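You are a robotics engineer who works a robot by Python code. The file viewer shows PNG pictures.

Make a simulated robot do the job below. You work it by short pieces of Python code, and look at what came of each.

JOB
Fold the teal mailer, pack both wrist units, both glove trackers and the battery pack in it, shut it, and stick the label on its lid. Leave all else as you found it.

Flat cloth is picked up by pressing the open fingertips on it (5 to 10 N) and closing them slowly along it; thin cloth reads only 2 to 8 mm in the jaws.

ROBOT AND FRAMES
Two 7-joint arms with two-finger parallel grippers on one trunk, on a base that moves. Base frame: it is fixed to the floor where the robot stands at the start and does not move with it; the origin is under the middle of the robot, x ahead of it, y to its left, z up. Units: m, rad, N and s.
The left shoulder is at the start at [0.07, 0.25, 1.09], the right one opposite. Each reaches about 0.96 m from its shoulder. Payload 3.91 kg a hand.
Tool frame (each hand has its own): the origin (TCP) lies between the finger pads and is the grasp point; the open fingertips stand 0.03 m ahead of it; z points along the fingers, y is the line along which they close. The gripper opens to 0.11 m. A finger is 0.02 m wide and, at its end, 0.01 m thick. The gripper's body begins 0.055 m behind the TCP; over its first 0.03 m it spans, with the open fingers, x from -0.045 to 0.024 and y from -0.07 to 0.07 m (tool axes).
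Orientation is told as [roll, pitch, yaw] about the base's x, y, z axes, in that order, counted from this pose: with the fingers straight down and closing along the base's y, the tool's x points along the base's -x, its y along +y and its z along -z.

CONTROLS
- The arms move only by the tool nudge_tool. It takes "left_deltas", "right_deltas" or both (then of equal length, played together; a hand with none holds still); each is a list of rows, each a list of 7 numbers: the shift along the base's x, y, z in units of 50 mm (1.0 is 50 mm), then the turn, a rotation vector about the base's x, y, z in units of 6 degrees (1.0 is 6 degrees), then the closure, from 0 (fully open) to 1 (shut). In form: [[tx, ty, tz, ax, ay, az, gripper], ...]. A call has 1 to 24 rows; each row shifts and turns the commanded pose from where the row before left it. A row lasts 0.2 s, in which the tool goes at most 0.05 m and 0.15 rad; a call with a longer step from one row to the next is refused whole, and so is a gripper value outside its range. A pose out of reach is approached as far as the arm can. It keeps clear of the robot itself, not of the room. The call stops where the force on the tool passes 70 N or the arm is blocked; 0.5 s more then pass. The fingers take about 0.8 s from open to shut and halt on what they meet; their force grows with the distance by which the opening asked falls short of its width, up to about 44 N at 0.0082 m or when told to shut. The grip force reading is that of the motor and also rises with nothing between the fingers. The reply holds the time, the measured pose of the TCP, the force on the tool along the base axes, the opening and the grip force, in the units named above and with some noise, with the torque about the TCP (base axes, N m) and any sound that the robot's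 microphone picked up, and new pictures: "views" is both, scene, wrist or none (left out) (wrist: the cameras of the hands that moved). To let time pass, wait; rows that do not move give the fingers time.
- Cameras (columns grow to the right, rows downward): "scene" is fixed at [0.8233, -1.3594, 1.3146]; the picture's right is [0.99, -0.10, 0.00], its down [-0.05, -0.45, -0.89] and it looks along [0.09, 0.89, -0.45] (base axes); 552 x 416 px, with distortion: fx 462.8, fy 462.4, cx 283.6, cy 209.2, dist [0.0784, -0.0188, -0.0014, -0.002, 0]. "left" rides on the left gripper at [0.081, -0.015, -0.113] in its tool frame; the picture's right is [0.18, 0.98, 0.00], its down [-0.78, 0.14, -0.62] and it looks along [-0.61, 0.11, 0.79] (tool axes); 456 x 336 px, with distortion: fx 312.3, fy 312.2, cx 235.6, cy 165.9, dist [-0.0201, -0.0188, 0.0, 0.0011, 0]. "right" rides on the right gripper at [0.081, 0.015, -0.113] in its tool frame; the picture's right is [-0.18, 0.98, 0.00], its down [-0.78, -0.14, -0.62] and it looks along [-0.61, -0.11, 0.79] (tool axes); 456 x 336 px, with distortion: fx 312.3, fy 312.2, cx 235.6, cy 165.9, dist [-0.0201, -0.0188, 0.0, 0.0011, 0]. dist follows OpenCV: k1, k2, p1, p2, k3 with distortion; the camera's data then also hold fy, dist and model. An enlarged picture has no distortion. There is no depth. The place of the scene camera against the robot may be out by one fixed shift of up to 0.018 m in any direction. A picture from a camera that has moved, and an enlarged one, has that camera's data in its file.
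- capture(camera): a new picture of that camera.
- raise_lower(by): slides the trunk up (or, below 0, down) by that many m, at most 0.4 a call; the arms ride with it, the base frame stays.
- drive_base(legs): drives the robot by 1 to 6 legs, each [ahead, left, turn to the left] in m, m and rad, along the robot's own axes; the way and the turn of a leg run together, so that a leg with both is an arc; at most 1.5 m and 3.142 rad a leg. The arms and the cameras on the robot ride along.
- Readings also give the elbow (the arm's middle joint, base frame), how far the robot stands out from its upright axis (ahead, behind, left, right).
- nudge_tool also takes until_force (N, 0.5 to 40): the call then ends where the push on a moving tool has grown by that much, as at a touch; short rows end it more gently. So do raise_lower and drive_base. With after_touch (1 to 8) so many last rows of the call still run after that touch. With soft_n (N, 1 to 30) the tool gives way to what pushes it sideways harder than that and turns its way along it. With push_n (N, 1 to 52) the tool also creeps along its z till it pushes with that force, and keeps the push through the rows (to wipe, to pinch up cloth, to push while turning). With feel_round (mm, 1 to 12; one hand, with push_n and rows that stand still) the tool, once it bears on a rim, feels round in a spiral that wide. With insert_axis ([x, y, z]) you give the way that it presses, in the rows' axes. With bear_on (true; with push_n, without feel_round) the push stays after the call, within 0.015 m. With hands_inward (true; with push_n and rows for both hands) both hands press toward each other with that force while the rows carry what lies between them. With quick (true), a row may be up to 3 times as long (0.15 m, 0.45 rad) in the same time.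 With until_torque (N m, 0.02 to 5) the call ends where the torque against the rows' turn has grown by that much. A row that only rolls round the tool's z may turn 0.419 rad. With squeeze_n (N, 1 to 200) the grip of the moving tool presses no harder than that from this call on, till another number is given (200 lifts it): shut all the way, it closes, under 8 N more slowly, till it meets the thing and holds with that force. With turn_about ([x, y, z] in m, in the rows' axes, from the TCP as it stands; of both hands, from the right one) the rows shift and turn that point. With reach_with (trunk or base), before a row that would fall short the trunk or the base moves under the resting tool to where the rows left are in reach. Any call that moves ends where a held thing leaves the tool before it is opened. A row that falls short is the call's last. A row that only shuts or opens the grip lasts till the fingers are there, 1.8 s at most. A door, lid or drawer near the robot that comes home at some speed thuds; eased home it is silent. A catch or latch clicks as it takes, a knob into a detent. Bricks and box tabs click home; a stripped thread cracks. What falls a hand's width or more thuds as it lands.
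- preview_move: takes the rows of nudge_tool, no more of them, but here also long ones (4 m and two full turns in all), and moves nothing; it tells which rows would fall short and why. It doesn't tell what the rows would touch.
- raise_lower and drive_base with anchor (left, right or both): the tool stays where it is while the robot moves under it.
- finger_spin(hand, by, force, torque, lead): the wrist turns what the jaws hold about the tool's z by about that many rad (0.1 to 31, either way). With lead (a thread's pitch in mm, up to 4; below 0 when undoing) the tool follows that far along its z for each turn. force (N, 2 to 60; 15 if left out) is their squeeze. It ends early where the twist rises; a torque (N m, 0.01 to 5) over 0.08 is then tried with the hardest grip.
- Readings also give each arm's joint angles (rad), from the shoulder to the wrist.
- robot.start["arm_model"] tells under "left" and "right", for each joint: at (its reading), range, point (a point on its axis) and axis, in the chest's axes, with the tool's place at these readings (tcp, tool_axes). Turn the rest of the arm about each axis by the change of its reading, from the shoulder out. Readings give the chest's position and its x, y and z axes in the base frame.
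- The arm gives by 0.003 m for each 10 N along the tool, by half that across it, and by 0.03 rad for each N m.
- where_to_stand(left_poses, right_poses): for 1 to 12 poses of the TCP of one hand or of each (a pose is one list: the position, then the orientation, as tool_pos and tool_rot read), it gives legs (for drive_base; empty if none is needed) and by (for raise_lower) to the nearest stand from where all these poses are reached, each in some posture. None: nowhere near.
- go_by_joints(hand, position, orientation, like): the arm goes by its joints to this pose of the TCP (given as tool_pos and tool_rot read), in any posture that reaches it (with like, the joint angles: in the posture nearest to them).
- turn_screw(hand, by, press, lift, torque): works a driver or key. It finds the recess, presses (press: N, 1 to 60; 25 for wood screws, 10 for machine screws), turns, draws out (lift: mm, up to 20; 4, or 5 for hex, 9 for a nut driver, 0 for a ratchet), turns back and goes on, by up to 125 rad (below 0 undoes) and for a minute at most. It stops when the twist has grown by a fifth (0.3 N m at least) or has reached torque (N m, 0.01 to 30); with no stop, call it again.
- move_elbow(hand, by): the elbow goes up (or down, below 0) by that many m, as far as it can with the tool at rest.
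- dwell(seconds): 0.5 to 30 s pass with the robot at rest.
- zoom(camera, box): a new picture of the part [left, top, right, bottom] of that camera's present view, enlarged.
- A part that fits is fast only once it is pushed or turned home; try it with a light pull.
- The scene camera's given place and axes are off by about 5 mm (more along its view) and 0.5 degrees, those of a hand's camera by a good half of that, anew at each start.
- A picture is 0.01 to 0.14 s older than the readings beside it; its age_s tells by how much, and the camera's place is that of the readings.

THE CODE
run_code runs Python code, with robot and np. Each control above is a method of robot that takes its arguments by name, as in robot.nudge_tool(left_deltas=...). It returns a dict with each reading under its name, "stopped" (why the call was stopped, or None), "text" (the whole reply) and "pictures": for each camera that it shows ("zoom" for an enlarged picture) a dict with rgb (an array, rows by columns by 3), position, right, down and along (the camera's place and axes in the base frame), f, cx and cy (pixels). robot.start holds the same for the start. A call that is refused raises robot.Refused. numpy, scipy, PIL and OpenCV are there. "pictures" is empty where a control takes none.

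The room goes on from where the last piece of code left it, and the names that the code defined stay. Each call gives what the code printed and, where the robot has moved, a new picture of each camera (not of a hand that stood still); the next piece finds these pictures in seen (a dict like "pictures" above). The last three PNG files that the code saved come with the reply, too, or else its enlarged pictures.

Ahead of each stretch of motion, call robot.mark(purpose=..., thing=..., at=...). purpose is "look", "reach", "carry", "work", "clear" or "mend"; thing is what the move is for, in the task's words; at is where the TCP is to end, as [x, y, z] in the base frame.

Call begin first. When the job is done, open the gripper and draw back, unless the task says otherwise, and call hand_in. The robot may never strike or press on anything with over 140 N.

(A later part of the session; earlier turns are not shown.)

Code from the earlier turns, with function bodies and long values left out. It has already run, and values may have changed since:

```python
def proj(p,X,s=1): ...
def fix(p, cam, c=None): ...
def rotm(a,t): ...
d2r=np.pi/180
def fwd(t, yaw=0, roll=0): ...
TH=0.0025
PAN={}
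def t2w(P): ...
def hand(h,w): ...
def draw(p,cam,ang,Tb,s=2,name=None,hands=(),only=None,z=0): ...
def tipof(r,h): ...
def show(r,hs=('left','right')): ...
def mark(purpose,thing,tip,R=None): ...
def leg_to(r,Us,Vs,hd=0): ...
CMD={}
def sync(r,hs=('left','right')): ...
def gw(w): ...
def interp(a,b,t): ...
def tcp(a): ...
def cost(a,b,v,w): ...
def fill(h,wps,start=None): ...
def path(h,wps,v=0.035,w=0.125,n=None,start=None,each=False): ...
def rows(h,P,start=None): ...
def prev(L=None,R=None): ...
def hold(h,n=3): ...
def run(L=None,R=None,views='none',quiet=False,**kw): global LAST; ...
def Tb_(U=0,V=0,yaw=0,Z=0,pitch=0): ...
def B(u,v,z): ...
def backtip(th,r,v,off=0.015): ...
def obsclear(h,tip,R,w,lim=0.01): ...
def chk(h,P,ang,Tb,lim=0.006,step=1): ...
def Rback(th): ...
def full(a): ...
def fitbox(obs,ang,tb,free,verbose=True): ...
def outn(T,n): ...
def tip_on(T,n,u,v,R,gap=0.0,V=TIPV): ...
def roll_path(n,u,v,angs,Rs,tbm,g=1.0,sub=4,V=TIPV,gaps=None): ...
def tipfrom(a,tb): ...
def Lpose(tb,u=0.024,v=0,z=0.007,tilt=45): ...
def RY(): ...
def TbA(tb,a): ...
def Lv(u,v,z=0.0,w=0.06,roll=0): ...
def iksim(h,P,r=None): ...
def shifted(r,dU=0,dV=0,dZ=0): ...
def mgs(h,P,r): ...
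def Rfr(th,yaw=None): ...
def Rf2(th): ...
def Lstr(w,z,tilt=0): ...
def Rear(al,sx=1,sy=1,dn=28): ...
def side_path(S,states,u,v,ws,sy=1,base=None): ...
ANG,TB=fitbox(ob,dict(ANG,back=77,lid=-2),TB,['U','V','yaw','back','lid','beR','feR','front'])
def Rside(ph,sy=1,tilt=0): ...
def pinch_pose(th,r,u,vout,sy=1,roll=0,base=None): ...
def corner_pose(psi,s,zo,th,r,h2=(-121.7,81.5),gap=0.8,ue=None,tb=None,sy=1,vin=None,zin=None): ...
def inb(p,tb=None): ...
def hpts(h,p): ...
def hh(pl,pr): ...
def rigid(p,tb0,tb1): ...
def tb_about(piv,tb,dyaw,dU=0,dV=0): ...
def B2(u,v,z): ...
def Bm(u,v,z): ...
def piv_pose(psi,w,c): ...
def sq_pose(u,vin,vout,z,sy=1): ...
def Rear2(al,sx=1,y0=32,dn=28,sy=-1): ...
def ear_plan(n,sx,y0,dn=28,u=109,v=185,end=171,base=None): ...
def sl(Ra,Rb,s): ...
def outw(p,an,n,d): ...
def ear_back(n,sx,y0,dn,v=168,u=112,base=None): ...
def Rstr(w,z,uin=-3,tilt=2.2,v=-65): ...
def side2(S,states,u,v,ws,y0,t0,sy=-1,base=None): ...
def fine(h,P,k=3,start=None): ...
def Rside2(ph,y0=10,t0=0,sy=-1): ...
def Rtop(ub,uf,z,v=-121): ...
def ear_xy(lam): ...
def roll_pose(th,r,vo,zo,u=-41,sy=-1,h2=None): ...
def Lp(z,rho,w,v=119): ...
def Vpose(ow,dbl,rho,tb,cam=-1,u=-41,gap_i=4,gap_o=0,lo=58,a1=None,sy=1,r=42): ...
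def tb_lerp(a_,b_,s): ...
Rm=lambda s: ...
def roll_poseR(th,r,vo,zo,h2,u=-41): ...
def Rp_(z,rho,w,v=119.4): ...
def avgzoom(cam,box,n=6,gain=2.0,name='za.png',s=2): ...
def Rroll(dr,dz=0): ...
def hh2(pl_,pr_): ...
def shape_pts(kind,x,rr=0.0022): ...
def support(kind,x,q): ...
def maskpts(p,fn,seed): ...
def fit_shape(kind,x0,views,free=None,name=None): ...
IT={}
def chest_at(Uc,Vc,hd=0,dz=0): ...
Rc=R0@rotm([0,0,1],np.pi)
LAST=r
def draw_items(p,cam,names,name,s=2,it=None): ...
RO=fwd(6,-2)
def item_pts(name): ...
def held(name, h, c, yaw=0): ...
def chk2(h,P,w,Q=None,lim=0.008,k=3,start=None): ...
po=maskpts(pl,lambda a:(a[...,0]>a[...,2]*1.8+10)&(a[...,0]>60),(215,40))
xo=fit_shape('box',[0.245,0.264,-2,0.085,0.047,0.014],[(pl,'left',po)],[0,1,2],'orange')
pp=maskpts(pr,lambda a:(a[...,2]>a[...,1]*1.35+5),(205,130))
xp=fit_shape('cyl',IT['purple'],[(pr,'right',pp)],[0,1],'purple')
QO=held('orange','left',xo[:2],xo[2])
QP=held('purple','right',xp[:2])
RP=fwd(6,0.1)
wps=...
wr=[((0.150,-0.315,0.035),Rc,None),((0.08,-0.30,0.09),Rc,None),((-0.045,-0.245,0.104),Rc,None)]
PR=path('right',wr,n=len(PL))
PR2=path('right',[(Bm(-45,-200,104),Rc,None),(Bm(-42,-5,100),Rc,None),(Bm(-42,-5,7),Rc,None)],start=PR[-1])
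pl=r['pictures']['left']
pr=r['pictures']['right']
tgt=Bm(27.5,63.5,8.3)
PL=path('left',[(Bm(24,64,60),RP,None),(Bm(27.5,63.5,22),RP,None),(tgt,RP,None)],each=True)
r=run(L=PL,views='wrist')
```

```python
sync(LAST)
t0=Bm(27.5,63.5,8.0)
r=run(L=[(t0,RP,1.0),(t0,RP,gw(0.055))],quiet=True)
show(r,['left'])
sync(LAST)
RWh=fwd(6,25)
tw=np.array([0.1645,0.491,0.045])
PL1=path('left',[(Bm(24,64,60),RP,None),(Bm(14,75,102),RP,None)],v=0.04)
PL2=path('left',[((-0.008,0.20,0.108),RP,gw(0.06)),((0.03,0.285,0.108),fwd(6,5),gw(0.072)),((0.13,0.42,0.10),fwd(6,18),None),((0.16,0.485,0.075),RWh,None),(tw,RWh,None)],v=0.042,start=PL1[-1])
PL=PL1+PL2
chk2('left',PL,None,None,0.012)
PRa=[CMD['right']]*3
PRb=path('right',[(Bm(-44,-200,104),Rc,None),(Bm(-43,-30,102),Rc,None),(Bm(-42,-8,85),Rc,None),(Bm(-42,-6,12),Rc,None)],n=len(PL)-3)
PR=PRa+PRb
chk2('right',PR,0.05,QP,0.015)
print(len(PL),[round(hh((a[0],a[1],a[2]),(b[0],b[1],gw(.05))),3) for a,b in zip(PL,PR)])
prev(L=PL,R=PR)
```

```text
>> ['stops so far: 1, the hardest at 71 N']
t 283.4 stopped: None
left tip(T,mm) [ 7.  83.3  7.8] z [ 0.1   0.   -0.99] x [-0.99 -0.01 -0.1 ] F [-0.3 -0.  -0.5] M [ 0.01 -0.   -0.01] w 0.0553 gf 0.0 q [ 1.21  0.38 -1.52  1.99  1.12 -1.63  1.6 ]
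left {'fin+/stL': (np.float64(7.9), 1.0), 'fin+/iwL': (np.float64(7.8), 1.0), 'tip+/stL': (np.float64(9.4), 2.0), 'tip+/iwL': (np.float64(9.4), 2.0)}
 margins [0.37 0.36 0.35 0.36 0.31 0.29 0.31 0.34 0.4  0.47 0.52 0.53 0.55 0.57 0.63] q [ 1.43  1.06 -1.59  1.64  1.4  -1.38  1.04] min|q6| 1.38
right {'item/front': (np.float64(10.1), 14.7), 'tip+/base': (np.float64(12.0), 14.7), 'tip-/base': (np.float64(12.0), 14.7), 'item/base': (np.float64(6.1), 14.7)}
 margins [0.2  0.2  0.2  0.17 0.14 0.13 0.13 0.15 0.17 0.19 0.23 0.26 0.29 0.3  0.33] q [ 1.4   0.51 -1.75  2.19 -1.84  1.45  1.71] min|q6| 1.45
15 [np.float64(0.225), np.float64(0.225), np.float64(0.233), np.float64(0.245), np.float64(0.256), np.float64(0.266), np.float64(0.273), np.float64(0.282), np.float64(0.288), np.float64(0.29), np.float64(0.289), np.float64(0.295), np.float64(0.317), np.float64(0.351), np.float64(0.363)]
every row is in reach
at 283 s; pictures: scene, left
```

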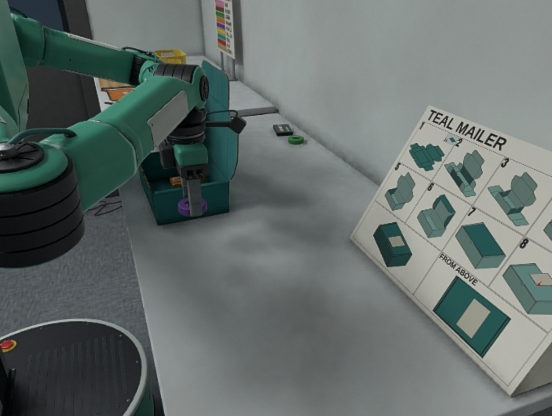

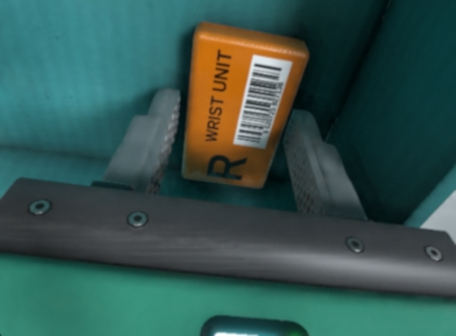

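```python
PL1=path('left',[(Bm(24,62,55),RP,None),(Bm(16,64,104),RP,None)],v=0.04)
PL2=path('left',[(Bm(13,100,112),RP,None),((-0.008,0.20,0.110),RP,gw(0.06)),((0.03,0.285,0.108),fwd(6,5),gw(0.072)),((0.13,0.42,0.10),fwd(6,18),None),((0.16,0.485,0.075),RWh,None),(tw,RWh,None)],v=0.042,start=PL1[-1])
PL=PL1+PL2
chk2('left',PL,None,None,0.012)
PRb=path('right',[(Bm(-44,-200,106),Rc,None),(Bm(-42,-30,104),Rc,None),(Bm(-40,-8,85),Rc,None),(Bm(-41,-6,12),Rc,None)],n=len(PL)-2)
PR=[CMD['right']]*2+PRb
print(len(PL),min(hh((a[0],a[1],a[2]),(b[0],b[1],gw(.05))) for a,b in zip(PL,PR)))
mark('carry','glove tracker (purple); left hand reaches for the white wrist unit',PR[-1][0],Rc)
r=run(L=PL,R=PR,views='wrist')
pl=r['pictures']['left'];pr=r['pictures']['right']
draw_items(pl,'left',['white'],'b.png',2)
print(inb(tipof(r,'right')[0]))
```

```text
left {'fin+/stL': (np.float64(10.1), 1.0), 'fin+/iwL': (np.float64(10.1), 1.0)}
 margins [0.37 0.36 0.35 0.38 0.32 0.28 0.3  0.33 0.39 0.46 0.52 0.53 0.55 0.57 0.63] q [ 1.43  1.06 -1.6   1.64  1.4  -1.38  1.04] min|q6| 1.38
15 0.1963366393303366
  >> ['stops so far: 1, the hardest at 71 N']
t 287.5 stopped: None
left tip(T,mm) [168.  491.5  44.9] z [ 0.1   0.05 -0.99] x [-0.9  -0.42 -0.11] F [-0.  -0.1  0.5] M [-0.01 -0.03 -0.02] w 0.0715 gf 0.0 q [ 1.28  1.06 -1.38  1.65  1.33 -1.46  1.02]
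right tip(T,mm) [-61.3  16.9  13.8] z [-0.  0. -1.] x [1. 0. 0.] F [ 0.4  0.2 -0.2] M [ 0.01 -0.01  0.03] w 0.0498 gf 15.1 q [ 1.17  0.52 -1.51  2.2  -1.94  1.66  1.64]
[-40.6  -4.5  13.8]
at 288 s; pictures: scene, right, left, b.png
```

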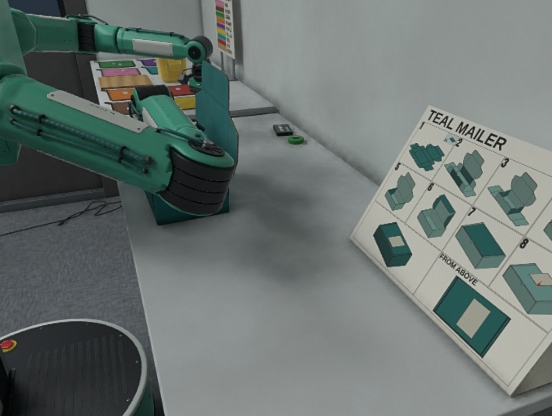

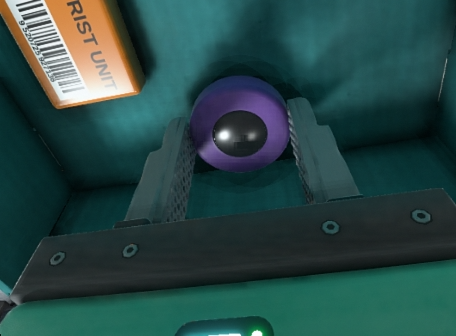

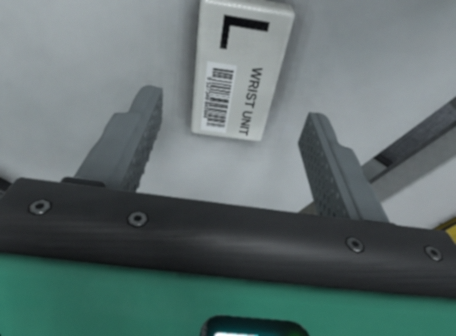

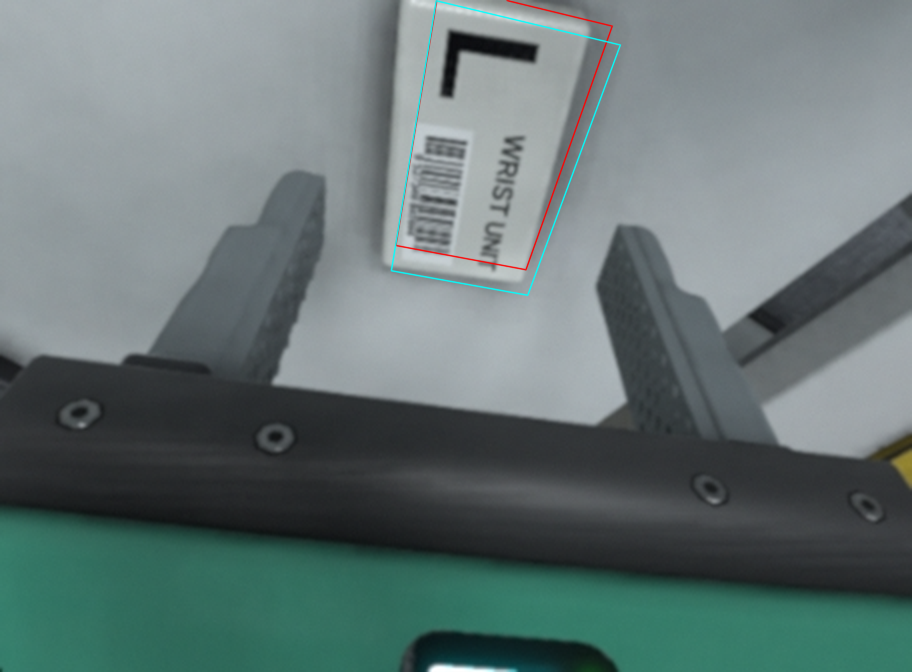

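```python
sync(LAST)
tw=np.array([0.169,0.4895,0.0045]); tp=Bm(-42,-6,6.0)
PL=path('left',[(tw+[0,0,0.012],RWh,None),(tw,RWh,None)],each=True)
PR=path('right',[(tp,Rc,None)],n=len(PL))
mark('carry','glove tracker (purple); left hand grips the white wrist unit',tp,Rc)
r=run(L=PL,R=PR)
tl=tipof(r,'left')[0];print(inb(tipof(r,'right')[0]))
if abs(tl[2]-0.0045)<0.003 and np.linalg.norm(r['left_ft_force'])<3:
    r=run(L=[(tw,RWh,1.0)],R=[(tp,Rc,gw(0.059))],squeeze_n=18,views='wrist')
```

```text
>> ['stops so far: 1, the hardest at 71 N']
t 288.5 stopped: None
left tip(T,mm) [166.3 490.5   3.7] z [ 0.09  0.04 -0.99] x [-0.9  -0.42 -0.1 ] F [ 0.7 -0.5  0.6] M [-0.04 -0.02  0.02] w 0.0715 gf 0.0 q [ 1.21  1.04 -1.4   1.62  1.29 -1.39  1.03]
right tip(T,mm) [-64.   14.6   6.8] z [-0. -0. -1.] x [ 1.   -0.01  0.  ] F [ 0.3 -0.9  4.7] M [-0.05  0.    0.02] w 0.0498 gf 14.7 q [ 1.16  0.52 -1.52  2.2  -1.96  1.65  1.65]
[-43.3  -6.8   6.8]
  >> ['stops so far: 1, the hardest at 71 N']
t 290.6 stopped: None
left tip(T,mm) [166.1 490.4   3.9] z [ 0.09  0.04 -0.99] x [-0.9  -0.42 -0.1 ] F [ 1.4 -0.3  1.2] M [ 0.02 -0.03 -0.04] w 0.0476 gf 15.3 q [ 1.21  1.04 -1.39  1.62  1.29 -1.39  1.02]
right tip(T,mm) [-63.8  14.7   6.8] z [-0.  0. -1.] x [ 1. -0. -0.] F [-0.6 -0.3  0.1] M [-0.02 -0.    0.01] w 0.059 gf 0.0 q [ 1.16  0.53 -1.52  2.2  -1.96  1.65  1.64]
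left meanF [ 0.04 -0.12  0.13]
right meanF [-0.15  0.13 -0.16]
at 291 s; pictures: scene, right, left
```

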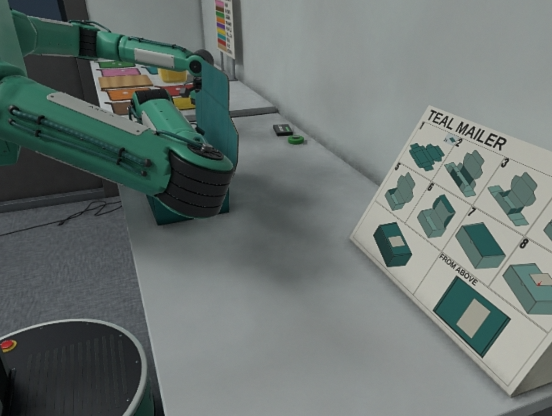

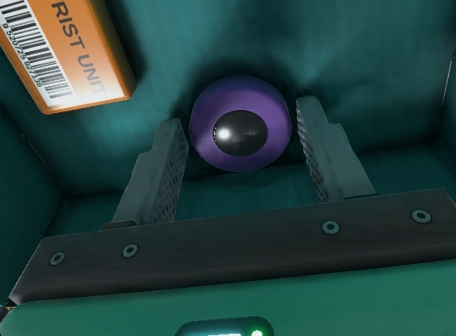

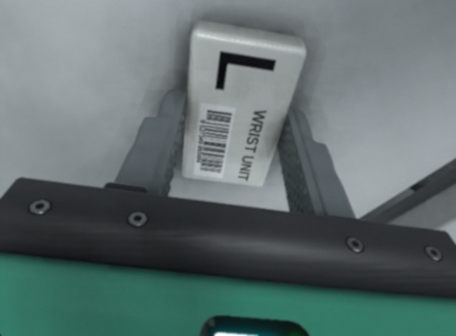

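```python
sync(LAST)
PR=path('right',[(Bm(-43,-7,55),Rc,None),(Bm(-43,-10,106),Rc,None),(Bm(-43,-50,114),Rc,None),(Bm(-45,-275,125),Rc,None)],v=0.04)
PL1=path('left',[((0.163,0.486,0.035),RWh,None),((0.135,0.43,0.092),fwd(6,18),None),((0.03,0.285,0.108),fwd(6,4),None),((-0.008,0.20,0.108),RP,None),(Bm(14,25,106),RP,None),(Bm(20,-6,90),RP,None)],v=0.042)
PL2=path('left',[(Bm(26,-8,50),RP,None),(Bm(28.5,-8,20),RP,None),(Bm(28.5,-8,10.5),RP,None)],each=True,start=PL1[-1],v=0.041)
PL=PL1+PL2
chk2('left',PL,0.047,QO,0.012);chk2('right',PR,None,None,0.012)
PRx=PR+[PR[-1]]*(len(PL)-len(PR))
print(len(PL),len(PR),min(hh((a[0],a[1],gw(.047)),b) for a,b in zip(PL,PRx)))
mark('carry','wrist unit (white)',PL[-1][0],RP)
r=run(L=PL,R=PR,views='wrist')
print(inb(tipof(r,'left')[0]))
```

```text
left {'item/back': (np.float64(5.9), 16.7), 'item/base': (np.float64(2.7), 16.7), 'tip+/base': (np.float64(9.5), 16.7), 'tip-/base': (np.float64(9.5), 16.7)}
 margins [0.55 0.5  0.46 0.45 0.44 0.42 0.35 0.31 0.29 0.31 0.37 0.44 0.46 0.49 0.54 0.57 0.57] q [ 1.44  0.17 -1.75  1.83  1.28 -1.42  1.71] min|q6| 1.42
right {}
 margins [0.3  0.28 0.25 0.21 0.17 0.14 0.13 0.12 0.13 0.15] q [ 1.55  1.35 -1.56  2.36 -1.58  1.57  1.01] min|q6| 1.56
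17 10 0.1602015481555939
  >> ['stops so far: 1, the hardest at 71 N']
t 295.0 stopped: None
left tip(T,mm) [ 8.9 15.  12.9] z [ 0.11  0.   -0.99] x [-0.99 -0.01 -0.11] F [-0.   0.2 -0.3] M [0.02 0.04 0.05] w 0.0476 gf 15.3 q [ 1.26  0.2  -1.57  1.86  1.16 -1.61  1.67]
right tip(T,mm) [ -63.4 -252.3  122.1] z [ 0. -0. -1.] x [1. 0. 0.] F [ 0.7 -0.4  0.1] M [-0.01  0.01 -0.01] w 0.059 gf 0.1 q [ 1.32  1.34 -1.31  2.37 -1.6   1.63  1.03]
[29.5 -6.6 12.9]
at 295 s; pictures: scene, right, left
```

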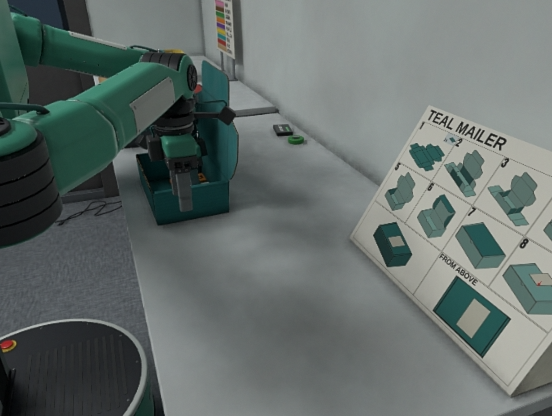

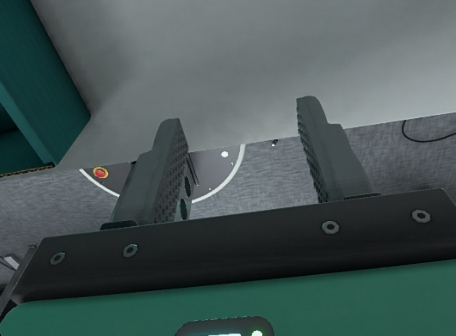

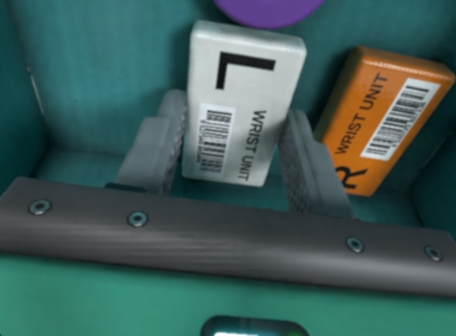

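```python
sync(LAST)
t0=Bm(29,-7.5,7.2)
r=run(L=[(t0,RP,1.0),(t0,RP,gw(0.0555))],quiet=True)
show(r,['left']);print(inb(tipof(r,'left')[0]))
sync(LAST)
for tilt in(8,10,12):
    RG=fwd(tilt,0)
    tg=np.array([0.3934,0.283,0.045])
    PL1=path('left',[(Bm(25,-7.5,55),RP,None),(Bm(16,-5,104),RP,None)],v=0.04)
    PL2=path('left',[(Bm(13,35,112),RP,None),((-0.008,0.20,0.110),RP,gw(0.066)),((0.03,0.27,0.108),RP,gw(0.076)),((0.10,0.292,0.104),RP,None),((0.30,0.287,0.085),RG,None),(tg,RG,None)],v=0.044,start=PL1[-1])
    PL=PL1+PL2
    chk2('left',PL+[(tg-[0,0,0.04],RG,gw(0.076))],None,None,0.012)
    prev(L=PL+[(tg-[0,0,0.04],RG,gw(0.076))]);print(len(PL))
```

```text
>> ['stops so far: 1, the hardest at 71 N']
t 295.7 stopped: None
left tip(T,mm) [ 6.3 12.5  6.6] z [ 0.1   0.   -0.99] x [-0.99  0.   -0.1 ] F [ 0.6  0.3 -0.4] M [-0.01 -0.01 -0.01] w 0.0553 gf 0.1 q [ 1.25  0.19 -1.58  1.85  1.15 -1.6   1.65]
[27.  -9.   6.6]
left {}
 margins [0.39 0.38 0.37 0.39 0.41 0.35 0.29 0.3  0.33 0.44 0.54 0.56 0.58 0.59 0.6  0.62 0.64 0.52 0.45] q [ 1.4   0.18 -1.54  0.48  1.45 -1.29  0.32] min|q6| 1.29
every row is in reach
18
left {}
 margins [0.39 0.38 0.37 0.39 0.41 0.35 0.29 0.3  0.33 0.44 0.55 0.56 0.58 0.6  0.62 0.65 0.67 0.6  0.54] q [ 1.39  0.22 -1.54  0.57  1.42 -1.26  0.38] min|q6| 1.26
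every row is in reach
18
left {}
 margins [0.39 0.38 0.37 0.39 0.41 0.35 0.29 0.3  0.33 0.44 0.55 0.57 0.59 0.62 0.64 0.67 0.7  0.67 0.61] q [ 1.39  0.26 -1.54  0.65  1.39 -1.23  0.42] min|q6| 1.23
every row is in reach
18
at 296 s; pictures: scene, left
```

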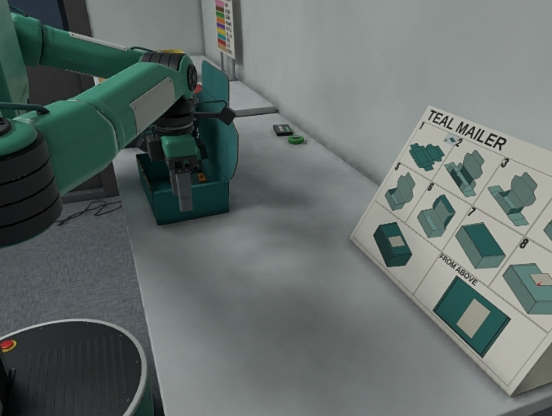

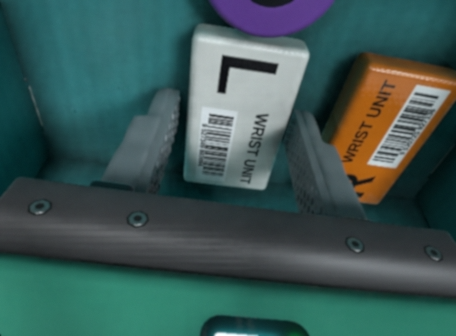

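```python
RG=fwd(10,0)
tg=np.array([0.3900,0.283,0.040])
PL1=path('left',[(Bm(24,-9,55),RP,None),(Bm(16,-6,104),RP,None)],v=0.04)
PL2=path('left',[(Bm(13,35,112),RP,None),((-0.008,0.20,0.110),RP,gw(0.066)),((0.03,0.27,0.108),RP,gw(0.076)),((0.10,0.292,0.104),RP,None),((0.30,0.287,0.085),RG,None),(tg,RG,None)],v=0.044,start=PL1[-1])
PL=PL1+PL2
mark('reach','glove tracker (green)',tg,RG)
r=run(L=PL,views='wrist')
pl=r['pictures']['left']
pg=maskpts(pl,lambda a:(a[...,1]>a[...,0]*1.5+5)&(a[...,1]>a[...,2]*1.4),proj(fix(pl,'left'),t2w([0.375,0.283,0.012]))[0])
xg=fit_shape('cyl',IT['green'],[(pl,'left',pg)],[0,1],'green')
IT['green']=xg
draw_items(pl,'left',['green','battery'],'b.png',2)
```

```text
>> ['stops so far: 1, the hardest at 71 N']
t 300.4 stopped: None
left tip(T,mm) [390.5 282.8  40. ] z [ 0.17 -0.   -0.98] x [-0.98  0.   -0.17] F [-0.8  0.8 -0.1] M [-0.02 -0.    0.  ] w 0.0759 gf 0.2 q [ 1.38  0.27 -1.36  0.7   1.26 -1.37  0.42]
right tip(T,mm) [ -63.5 -252.7  122.6] z [ 0. -0. -1.] x [ 1. -0.  0.] F [ 0.8 -0.3 -0.2] M [-0.   -0.01  0.  ] w 0.059 gf 0.1 q [ 1.32  1.34 -1.31  2.38 -1.61  1.62  1.02]
green [0.3929 0.2856 0.0523 0.0153] rms mm 0.6
at 300 s; pictures: scene, left, b.png
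```

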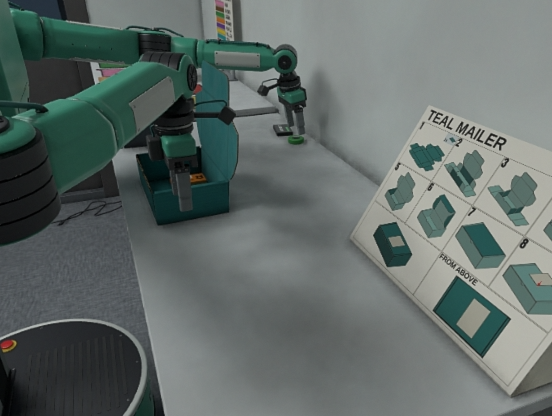

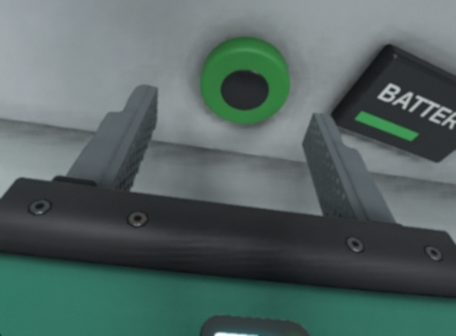

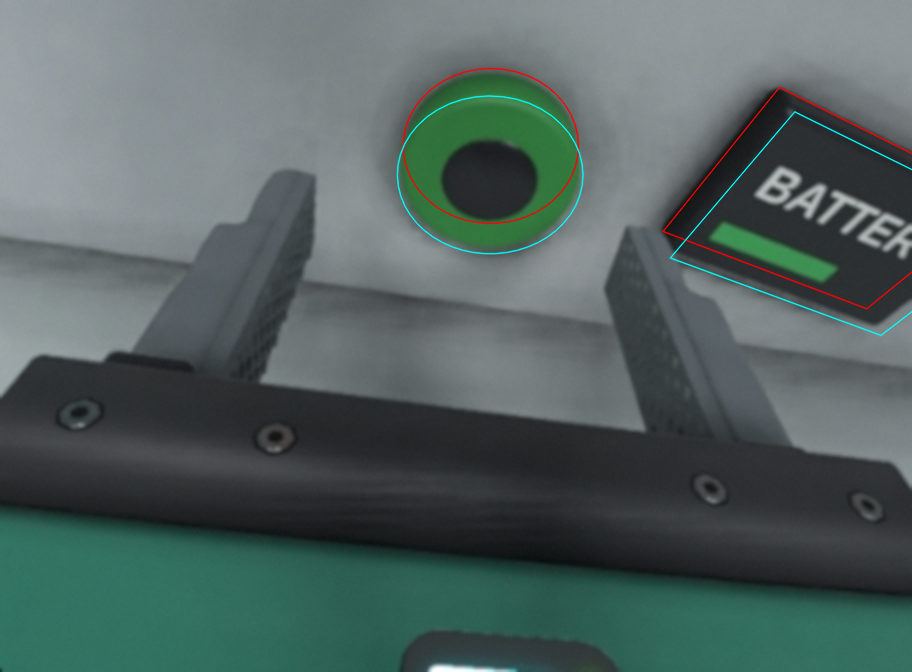

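```python
sync(LAST)
tg=np.array([0.3937,0.2862,0.0050])
PL=path('left',[(tg+[-0.001,0,0.012],RG,None),(tg,RG,None)],each=True)
mark('reach','glove tracker (green)',tg,RG)
r=run(L=PL)
tl=tipof(r,'left')[0]
if abs(tl[2]-0.005)<0.003 and np.linalg.norm(r['left_ft_force'])<4:
    r=run(L=[(tg,RG,1.0)],squeeze_n=18,views='wrist')
    pl=r['pictures']['left']
    pg=maskpts(pl,lambda a:(a[...,1]>a[...,0]*1.5+5)&(a[...,1]>a[...,2]*1.4),proj(fix(pl,'left'),t2w([0.375,0.286,0.012]))[0])
    xg=fit_shape('cyl',IT['green'],[(pl,'left',pg)],[0,1],'green');IT['green']=xg
    draw_items(pl,'left',['green','battery'],'b.png',2)
```

```text
>> ['stops so far: 1, the hardest at 71 N']
t 301.9 stopped: None
left tip(T,mm) [394.8 288.3   6. ] z [ 0.17 -0.   -0.98] x [-0.98  0.   -0.17] F [-0.1  0.  -0.2] M [ 0.01 -0.    0.02] w 0.0759 gf 0.1 q [ 1.35  0.24 -1.38  0.61  1.28 -1.3   0.38]
right tip(T,mm) [ -63.4 -252.7  122.5] z [ 0. -0. -1.] x [ 1. -0.  0.] F [-0.3 -0.3  0.1] M [0.06 0.05 0.  ] w 0.059 gf 0.0 q [ 1.32  1.34 -1.32  2.38 -1.61  1.62  1.02]
  >> ['stops so far: 1, the hardest at 71 N']
t 303.7 stopped: None
left tip(T,mm) [394.4 288.4   5.7] z [ 0.17 -0.   -0.98] x [-0.98 -0.01 -0.17] F [0.2 0.3 0.6] M [-0.02 -0.06  0.05] w 0.0498 gf 16.2 q [ 1.35  0.24 -1.38  0.62  1.27 -1.3   0.39]
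right tip(T,mm) [ -63.3 -252.7  122.5] z [ 0. -0. -1.] x [ 1. -0.  0.] F [-0.5 -0.4  0.1] M [-0.02 -0.02  0.  ] w 0.059 gf 0.2 q [ 1.32  1.34 -1.32  2.38 -1.61  1.62  1.02]
left meanF [ 0.12 -0.02  0.22]
right meanF [-0.08  0.13 -0.21]
green [0.3918 0.284  0.0523 0.0153] rms mm 0.47
at 304 s; pictures: scene, left, b.png
```

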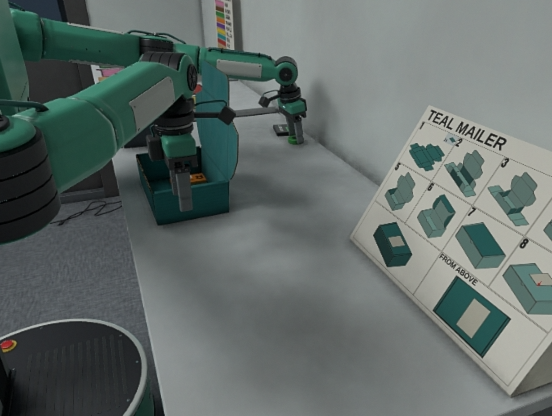

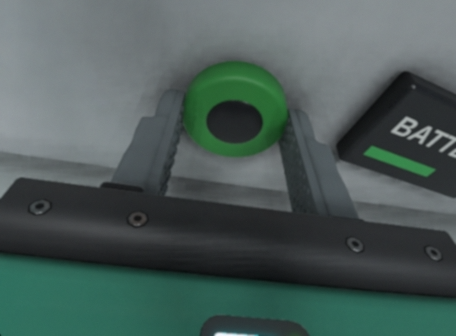

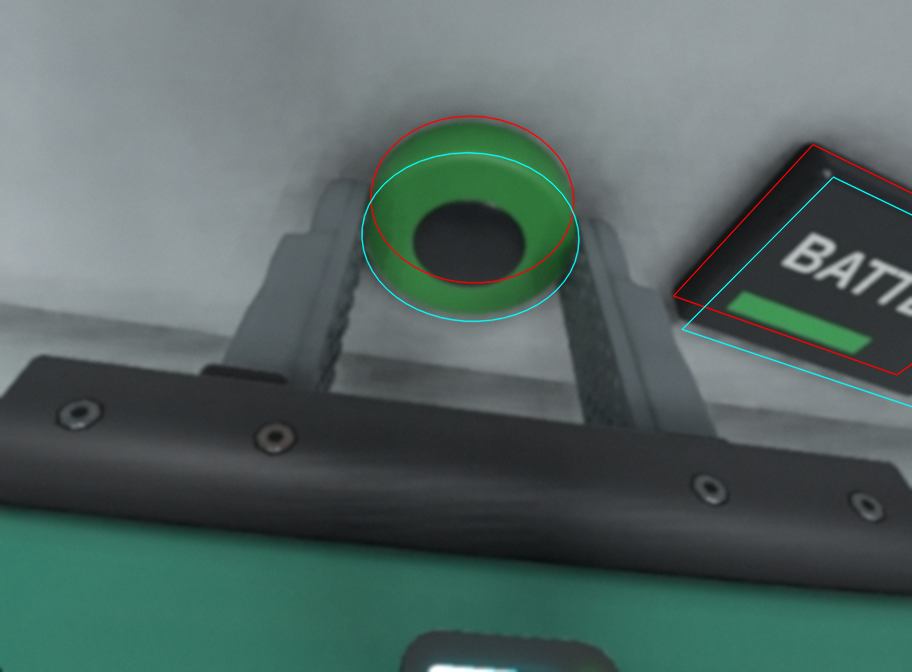

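```python
sync(LAST)
QG=held('green','left',(0.3930,0.2880))
PL1=path('left',[((0.385,0.288,0.035),RG,None),((0.29,0.29,0.088),RG,None),((0.09,0.29,0.106),RG,None),((0.0,0.255,0.108),RG,None),((-0.05,0.17,0.108),RG,None),(Bm(-42,80,106),RG,None),(Bm(-42,65,88),RG,None)],v=0.043)
PL2=path('left',[(Bm(-42,64,50),RG,None),(Bm(-42,64,22),RG,None),(Bm(-42,64,12),RG,None)],each=True,start=PL1[-1],v=0.041)
PL=PL1+PL2
chk2('left',PL,0.05,QG,0.014)
print(len(PL),min(hh((a[0],a[1],gw(.05)),CMD['right']) for a in PL))
prev(L=PL)
```

```text
left {'item/front': (np.float64(8.9), 17.7), 'fin+/stL': (np.float64(10.7), 17.3), 'fin+/iwL': (np.float64(10.7), 17.3), 'item/base': (np.float64(3.7), 17.7), 'tip+/base': (np.float64(10.3), 17.7), 'tip-/base': (np.float64(10.3), 17.7)}
 margins [0.64 0.58 0.54 0.51 0.5  0.49 0.48 0.47 0.37 0.26 0.19 0.17 0.17 0.22 0.28 0.3  0.32 0.33] q [ 1.41  0.33 -1.8   2.18  1.12 -1.49  1.92] min|q6| 1.37
18 0.22910496759613042
every row is in reach
at 304 s; pictures: scene
```

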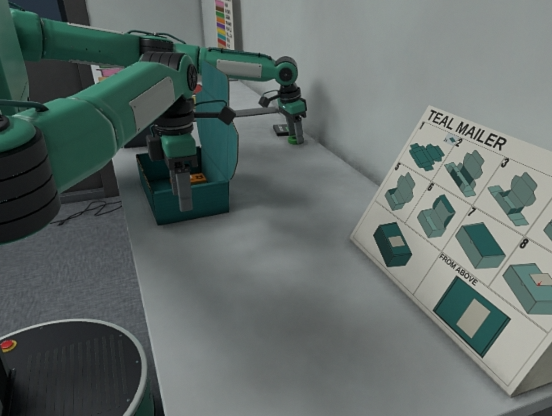

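```python
mark('carry','glove tracker (green)',PL[-1][0],RG)
r=run(L=PL,views='wrist')
print(inb(tipof(r,'left')[0]))
```

```text
>> ['stops so far: 1, the hardest at 71 N']
t 307.6 stopped: None
left tip(T,mm) [-61.1  84.9   8.5] z [ 0.18 -0.   -0.98] x [-0.98  0.   -0.18] F [0.9 0.6 1.2] M [-0.02 -0.05 -0.02] w 0.0498 gf 16.3 q [ 1.26  0.35 -1.66  2.19  1.04 -1.63  1.84]
right tip(T,mm) [ -63.9 -253.3  123.3] z [ 0. -0. -1.] x [ 1. -0.  0.] F [-0.3 -0.2  0.2] M [-0.03 -0.01  0.03] w 0.059 gf 0.0 q [ 1.32  1.34 -1.31  2.37 -1.61  1.62  1.02]
[-40.3  63.5   8.5]
at 308 s; pictures: scene, left
```

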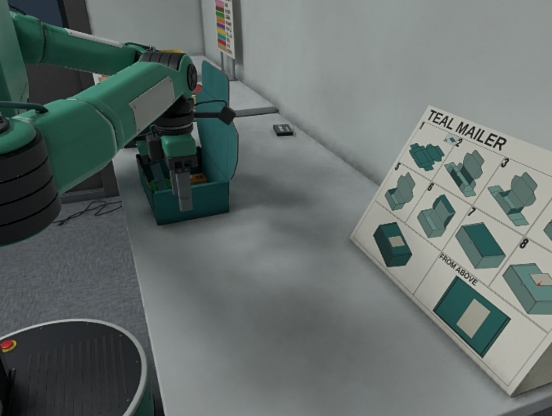

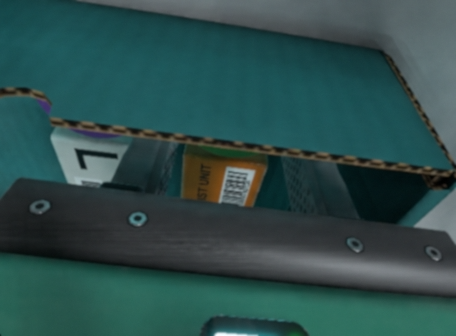

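```python
sync(LAST)
c=CMD['left']
r=run(L=[(c[0],c[1],gw(0.058))],quiet=True);show(r,['left'])
sync(LAST)
RB=fwd(10,-12)
tb_=np.array([0.389,0.398,0.042])
PL1=path('left',[(Bm(-41,63,55),RG,None),(Bm(-41,64,104),RG,None)],v=0.04)
PL2=path('left',[(Bm(-40,100,114),RG,None),((-0.04,0.19,0.112),RG,gw(0.07)),((0.02,0.275,0.11),RG,gw(0.08)),((0.11,0.325,0.106),fwd(10,-4),gw(0.10)),((0.31,0.39,0.085),RB,0.0),(tb_,RB,0.0)],v=0.044,start=PL1[-1])
PL=PL1+PL2
chk2('left',PL+[(tb_-[-0.004,0,0.037],RB,0.0)],None,None,0.012)
prev(L=PL+[(tb_-[-0.004,0,0.037],RB,0.0)]);print(len(PL))
```

```text
>> ['stops so far: 1, the hardest at 71 N']
t 308.8 stopped: None
left tip(T,mm) [-61.  85.   8.] z [ 0.18 -0.   -0.98] x [-0.98  0.   -0.18] F [ 0.6  0.  -0.3] M [-0.02  0.03 -0.03] w 0.0574 gf 0.1 q [ 1.26  0.35 -1.66  2.19  1.04 -1.63  1.84]
left {'fin+/feL': (np.float64(11.1), 0.0), 'fin+/stL': (np.float64(7.1), 0.0), 'fin+/iwL': (np.float64(7.1), 0.0)}
 margins [0.31 0.29 0.28 0.21 0.18 0.17 0.21 0.26 0.35 0.45 0.57 0.62 0.64 0.65 0.66 0.67 0.69 0.6  0.49] q [ 1.38  0.36 -1.5   0.53  1.49 -1.25 -0.04] min|q6| 1.25
every row is in reach
18
at 309 s; pictures: scene, left
```

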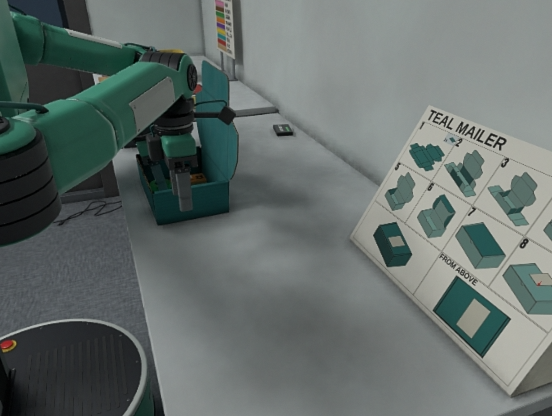

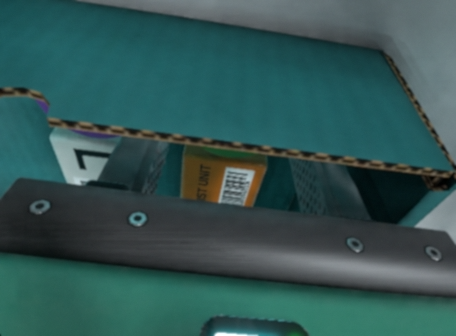

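```python
mark('reach','battery pack',tb_,RB)
r=run(L=PL,views='wrist')
pl=r['pictures']['left']
draw_items(pl,'left',['battery'],'b.png',2)
```

```text
>> ['stops so far: 1, the hardest at 71 N']
t 313.5 stopped: None
left tip(T,mm) [388.1 394.   45. ] z [ 0.16 -0.03 -0.99] x [-0.96  0.2  -0.17] F [-0.4 -1.1  0.4] M [ 0.01 -0.    0.02] w 0.109 gf 0.0 q [ 1.4   0.43 -1.4   0.69  1.39 -1.34  0.05]
right tip(T,mm) [ -63.9 -252.8  123.4] z [ 0. -0. -1.] x [ 1. -0.  0.] F [-0.   0.3 -0.1] M [-0.01 -0.02 -0.02] w 0.059 gf 0.0 q [ 1.32  1.34 -1.31  2.38 -1.6   1.62  1.02]
at 314 s; pictures: scene, left, b.png
```

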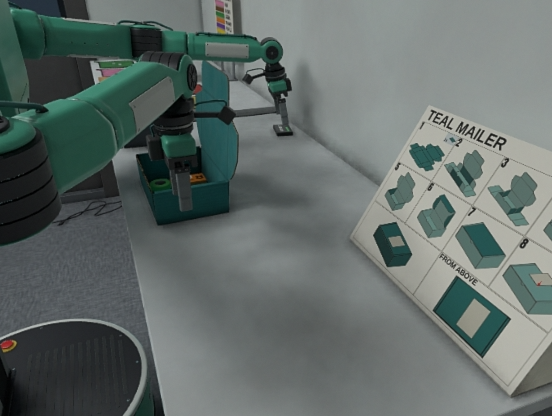

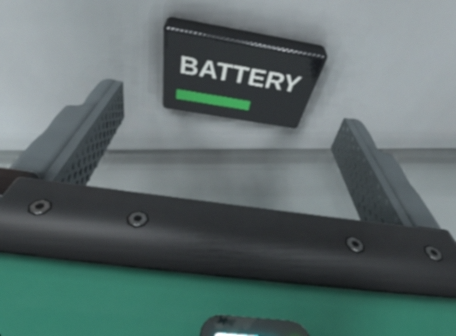

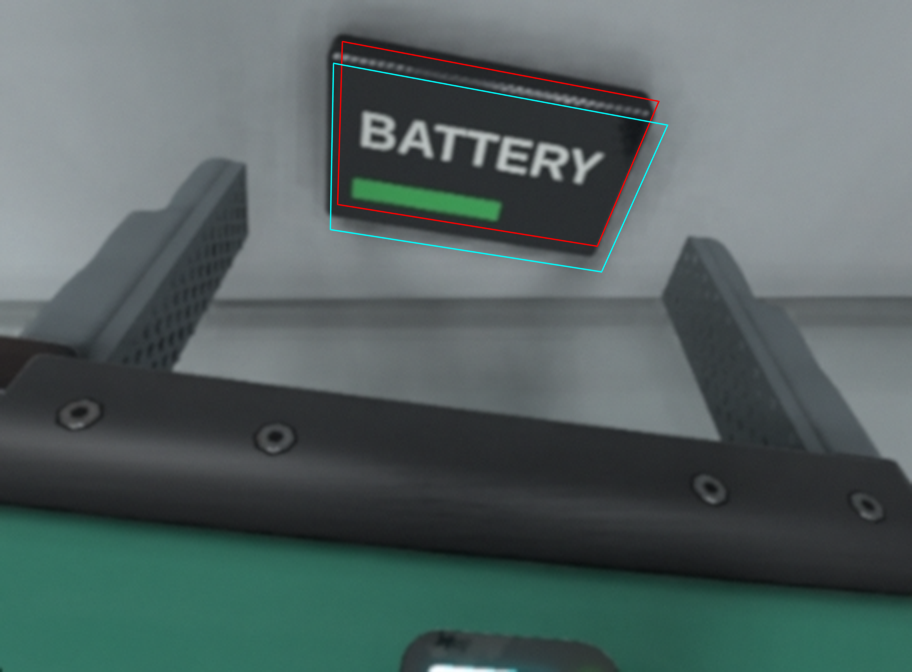

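```python
pb=maskpts(pl,lambda a:(a.max(-1)<70),(200,45))
xb=fit_shape('box',IT['battery'],[(pl,'left',pb)],[0,1,2,3,4],'battery')
IT['battery']=xb
draw_items(pl,'left',['battery'],'b.png',2)
tip,R=tipof(LAST,'left');print(tip,np.round((np.r_[xb[:2],0]-tip)@rotm([0,0,1],-12*d2r)*1e3,1))
```

```text
battery [ 0.3888  0.3949 77.8193  0.0875  0.0528  0.0133] rms mm 0.21
[0.3881 0.394  0.045 ] [  0.5   1.1 -45. ]
at 314 s; pictures: b.png
```

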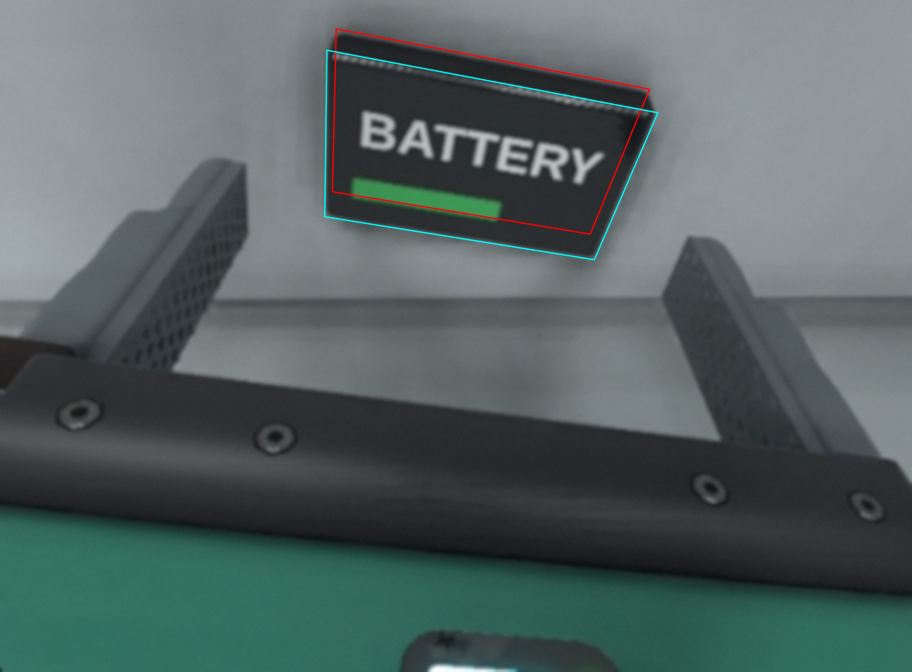

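```python
sync(LAST)
tb_=np.array([0.3897,0.3960,0.0045])
PL=path('left',[(tb_+[-0.0005,0,0.012],RB,None),(tb_,RB,None)],each=True)
mark('reach','battery pack',tb_,RB)
r=run(L=PL)
tl=tipof(r,'left')[0]
if abs(tl[2]-0.004)<0.0022 and np.linalg.norm(r['left_ft_force'])<4:
    r=run(L=[(tb_,RB,1.0)],squeeze_n=24,views='wrist')
```

```text
>> ['stops so far: 1, the hardest at 71 N']
t 315.0 stopped: None
left tip(T,mm) [388.9 397.4   3.7] z [ 0.17 -0.04 -0.98] x [-0.96  0.2  -0.18] F [-0.1 -0.1 -0.5] M [-0.03 -0.03  0.01] w 0.109 gf 0.1 q [ 1.35  0.41 -1.39  0.64  1.37 -1.28  0.02]
right tip(T,mm) [ -63.7 -252.8  123.4] z [ 0. -0. -1.] x [ 1. -0.  0.] F [ 0.1 -1.2  0.9] M [-0.   -0.01  0.  ] w 0.059 gf 0.2 q [ 1.32  1.34 -1.31  2.38 -1.6   1.62  1.02]
  >> ['stops so far: 1, the hardest at 71 N']
t 316.4 stopped: None
left tip(T,mm) [389.1 397.6   3.7] z [ 0.17 -0.04 -0.98] x [-0.96  0.2  -0.18] F [ 0.3  0.7 -0.7] M [-0.04 -0.05 -0.02] w 0.0894 gf 21.2 q [ 1.35  0.41 -1.39  0.64  1.37 -1.28  0.02]
right tip(T,mm) [ -63.7 -252.8  123.3] z [ 0. -0. -1.] x [ 1. -0.  0.] F [0.6 0.3 0.6] M [ 0.01 -0.02  0.01] w 0.059 gf 0.1 q [ 1.32  1.34 -1.31  2.38 -1.6   1.62  1.02]
left meanF [0.13 0.06 0.13]
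right meanF [-0.01  0.03  0.08]
at 316 s; pictures: scene, left
```

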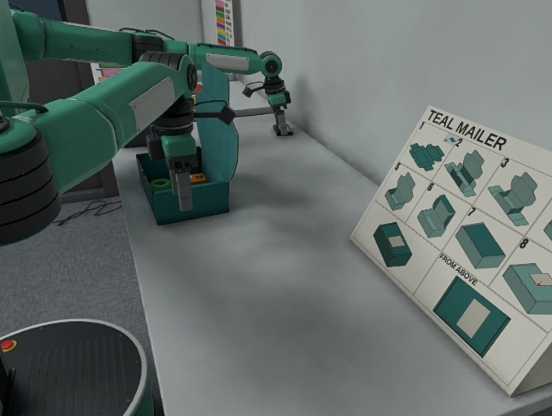

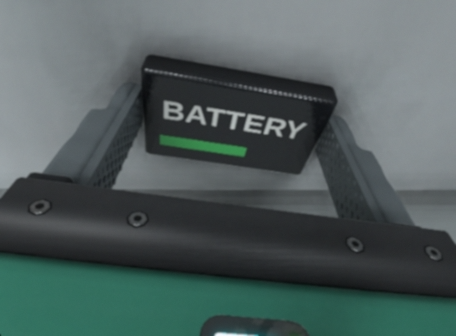

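```python
sync(LAST)
IT['battery'][3:5]=[0.090,0.0545]
QB=held('battery','left',(0.3888,0.3970),78)
RBp=fwd(10,-90)
PL1=path('left',[((0.381,0.397,0.035),RB,None),((0.29,0.375,0.09),fwd(10,-22),None),((0.10,0.315,0.108),fwd(10,-50),None),((0.0,0.275,0.110),fwd(10,-68),None),((-0.03,0.19,0.110),fwd(10,-84),None),(Bm(-5,60,110),RBp,None),(Bm(-4,-55,108),RBp,None),(Bm(-3,-70,90),RBp,None)],v=0.042)
PL2=path('left',[(Bm(-2,-72,52),RBp,None),(Bm(-2,-73,24),RBp,None),(Bm(-2,-73,13),RBp,None)],each=True,start=PL1[-1],v=0.041)
PL=PL1+PL2
chk2('left',PL,0.09,QB,0.016)
print(len(PL),min(hh((a[0],a[1],gw(.09)),CMD['right']) for a in PL))
prev(L=PL)
```

```text
left {'item/iwR': (np.float64(14.5), 21.3), 'item/base': (np.float64(6.5), 21.7), 'tip+/base': (np.float64(11.3), 21.7), 'tip-/base': (np.float64(11.3), 21.7)}
 margins [0.67 0.62 0.59 0.57 0.56 0.56 0.56 0.56 0.45 0.34 0.26 0.24 0.24 0.29 0.35 0.42 0.49 0.58 0.53 0.52 0.52 0.52] q [ 1.38  0.12 -1.69  1.8   1.32 -1.31  0.15] min|q6| 1.31
22 0.12224644761298127
every row is in reach
at 316 s; pictures: scene
```

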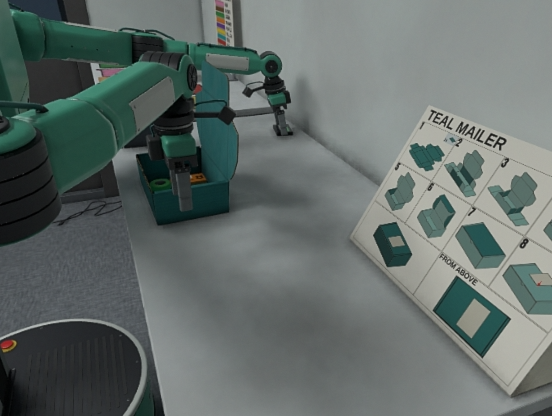

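```python
mark('carry','battery pack',PL[-1][0],RBp)
r=run(L=PL,views='wrist')
print(inb(tipof(r,'left')[0]))
```

```text
>> ['stops so far: 1, the hardest at 71 N']
t 321.4 stopped: None
left tip(T,mm) [-24.4 -49.9  13. ] z [ 0.   -0.17 -0.98] x [ 0.    0.98 -0.17] F [-0.7  0.2 -0.8] M [ 0.02 -0.02  0.05] w 0.0894 gf 21.2 q [ 1.3   0.13 -1.62  1.82  1.26 -1.38  0.13]
right tip(T,mm) [ -63.7 -253.1  123.1] z [ 0. -0. -1.] x [ 1. -0.  0.] F [ 0.5  0.6 -0.3] M [0.02 0.   0.03] w 0.059 gf 0.0 q [ 1.32  1.34 -1.31  2.37 -1.61  1.62  1.03]
[ -3.9 -71.4  13. ]
at 321 s; pictures: scene, left
```

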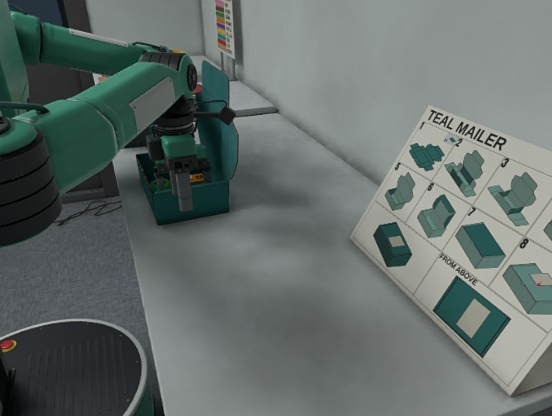

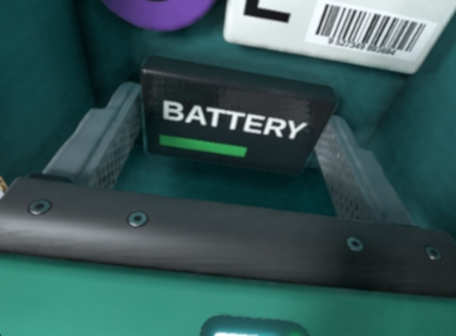

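```python
sync(LAST)
t0=Bm(-3,-71,7.2)
r=run(L=[(t0,RBp,1.0),(t0,RBp,gw(0.098))],views='wrist')
print(inb(tipof(r,'left')[0]))
print(r['text'])
print(PAN['lfL'],PAN['lfR'],PAN['tuck'],PAN['lid'],PAN['back'],PAN['front'],PAN['iwL'],PAN['stL'],PAN['owL'],PAN['base'],TH,sep='\n')
```

```text
>> ['stops so far: 1, the hardest at 71 N']
t 322.8 stopped: None
left tip(T,mm) [-21.5 -50.1   5.1] z [-0.   -0.17 -0.99] x [ 0.    0.99 -0.17] F [-0.9 -0.1  0.4] M [-0.   -0.01  0.03] w 0.0983 gf 0.1 q [ 1.3   0.13 -1.62  1.81  1.26 -1.38  0.12]
right tip(T,mm) [ -63.7 -253.2  123.2] z [ 0. -0. -1.] x [ 1. -0.  0.] F [-0.2  0.6  0.4] M [-0.02 -0.01 -0.01] w 0.059 gf 0.0 q [ 1.32  1.34 -1.31  2.37 -1.61  1.62  1.03]
[ -1.  -71.6   5.1]
time: 322.8
left_tool_pos: [0.7008, -0.3867, 0.8358]
left_tool_rot: [0.0, -0.172, -1.291]
left_ft_force: [-0.8, -0.3, 0.4]
left_wrist_torque: [0.0, -0.01, 0.03]
left_gripper_width: 0.0983
left_gripper_force: 0.1
left_joint angles: [1.295, 0.129, -1.625, 1.808, 1.26, -1.377, 0.124]
left_elbow: [0.6114, 0.0093, 1.0393]
right_tool_pos: [0.7176, -0.5984, 0.9543]
right_tool_rot: [0.004, 0.003, -2.863]
right_ft_force: [-0.3, 0.5, 0.4]
right_wrist_torque: [-0.02, -0.02, -0.01]
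right_gripper_width: 0.059
right_gripper_force: 0.0
right_joint angles: [1.323, 1.335, -1.312, 2.374, -1.606, 1.625, 1.026]
right_elbow: [0.5967, -0.9484, 1.1284]
left joints allow a turn about the tool's z of: [3.142, -3.316]
trunk travel left (down, up): [-0.585, 0.355]
robot x, y, heading: [0.2486, -0.3877, 0.276]
stands out: [0.526, 0.29, 0.34, 0.71]
chest position: [0.255, -0.3871, 1.1501]
chest axes: [[0.9623, 0.272, -0.0033], [-0.272, 0.9623, 0.0017], [0.0036, -0.0008, 1.0]]
stops so far: 1, the hardest at 71 N
('lid', (0, 112), (1, 0, 0), [(156.6, 112), (159, 123), (166, 137), (180, 152), (200, 166), (222, 178.4), (279.5, 178.4), (303, 112)])
('lid', (0, -112), (-1, 0, 0), [(156.6, -112), (159, -123), (166, -137), (180, -152), (200, -166), (222, -178.4), (279.5, -178.4), (303, -112)])
('lid', (310, 0), (0, -1, 0), [(310, -107.5), (360, -107.5), (373, -102), (378.5, -89), (378.5, 89), (373, 102), (360, 107.5), (310, 107.5)])
('back', (154.5, 0), (0, -1, 0), [(154.5, -112), (310, -112), (310, 112), (154.5, 112)])
('base', (79.5, 0), (0, -1, 0), [(79.5, -120), (154.5, -120), (154.5, 120), (79.5, 120)])
('base', (-79.5, 0), (0, 1, 0), [(-79.5, -120), (-79.5, 120), (-154.5, 120), (-154.5, 11), (-144, 0), (-154.5, -11), (-154.5, -120)])
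('stL', (0, 206), (1, 0, 0), [(-76.5, 206), (76.5, 206), (73.5, 278.5), (57, 278.5), (55, 281.5), (29, 281.5), (27, 278.5), (-27, 278.5), (-29, 281.5), (-55, 281.5), (-57, 278.5), (-73.5, 278.5)])
('owL', (0, 199), (1, 0, 0), [(-76.5, 199), (76.5, 199), (76.5, 206), (-76.5, 206)])
('base', (0, 123), (1, 0, 0), [(-80.6, 123), (80.6, 123), (80.6, 199), (-80.6, 199)])
(None, None, None, [(-79.5, -123), (79.5, -123), (79.5, 123), (-79.5, 123)])
0.0025
at 323 s; pictures: scene, left
```

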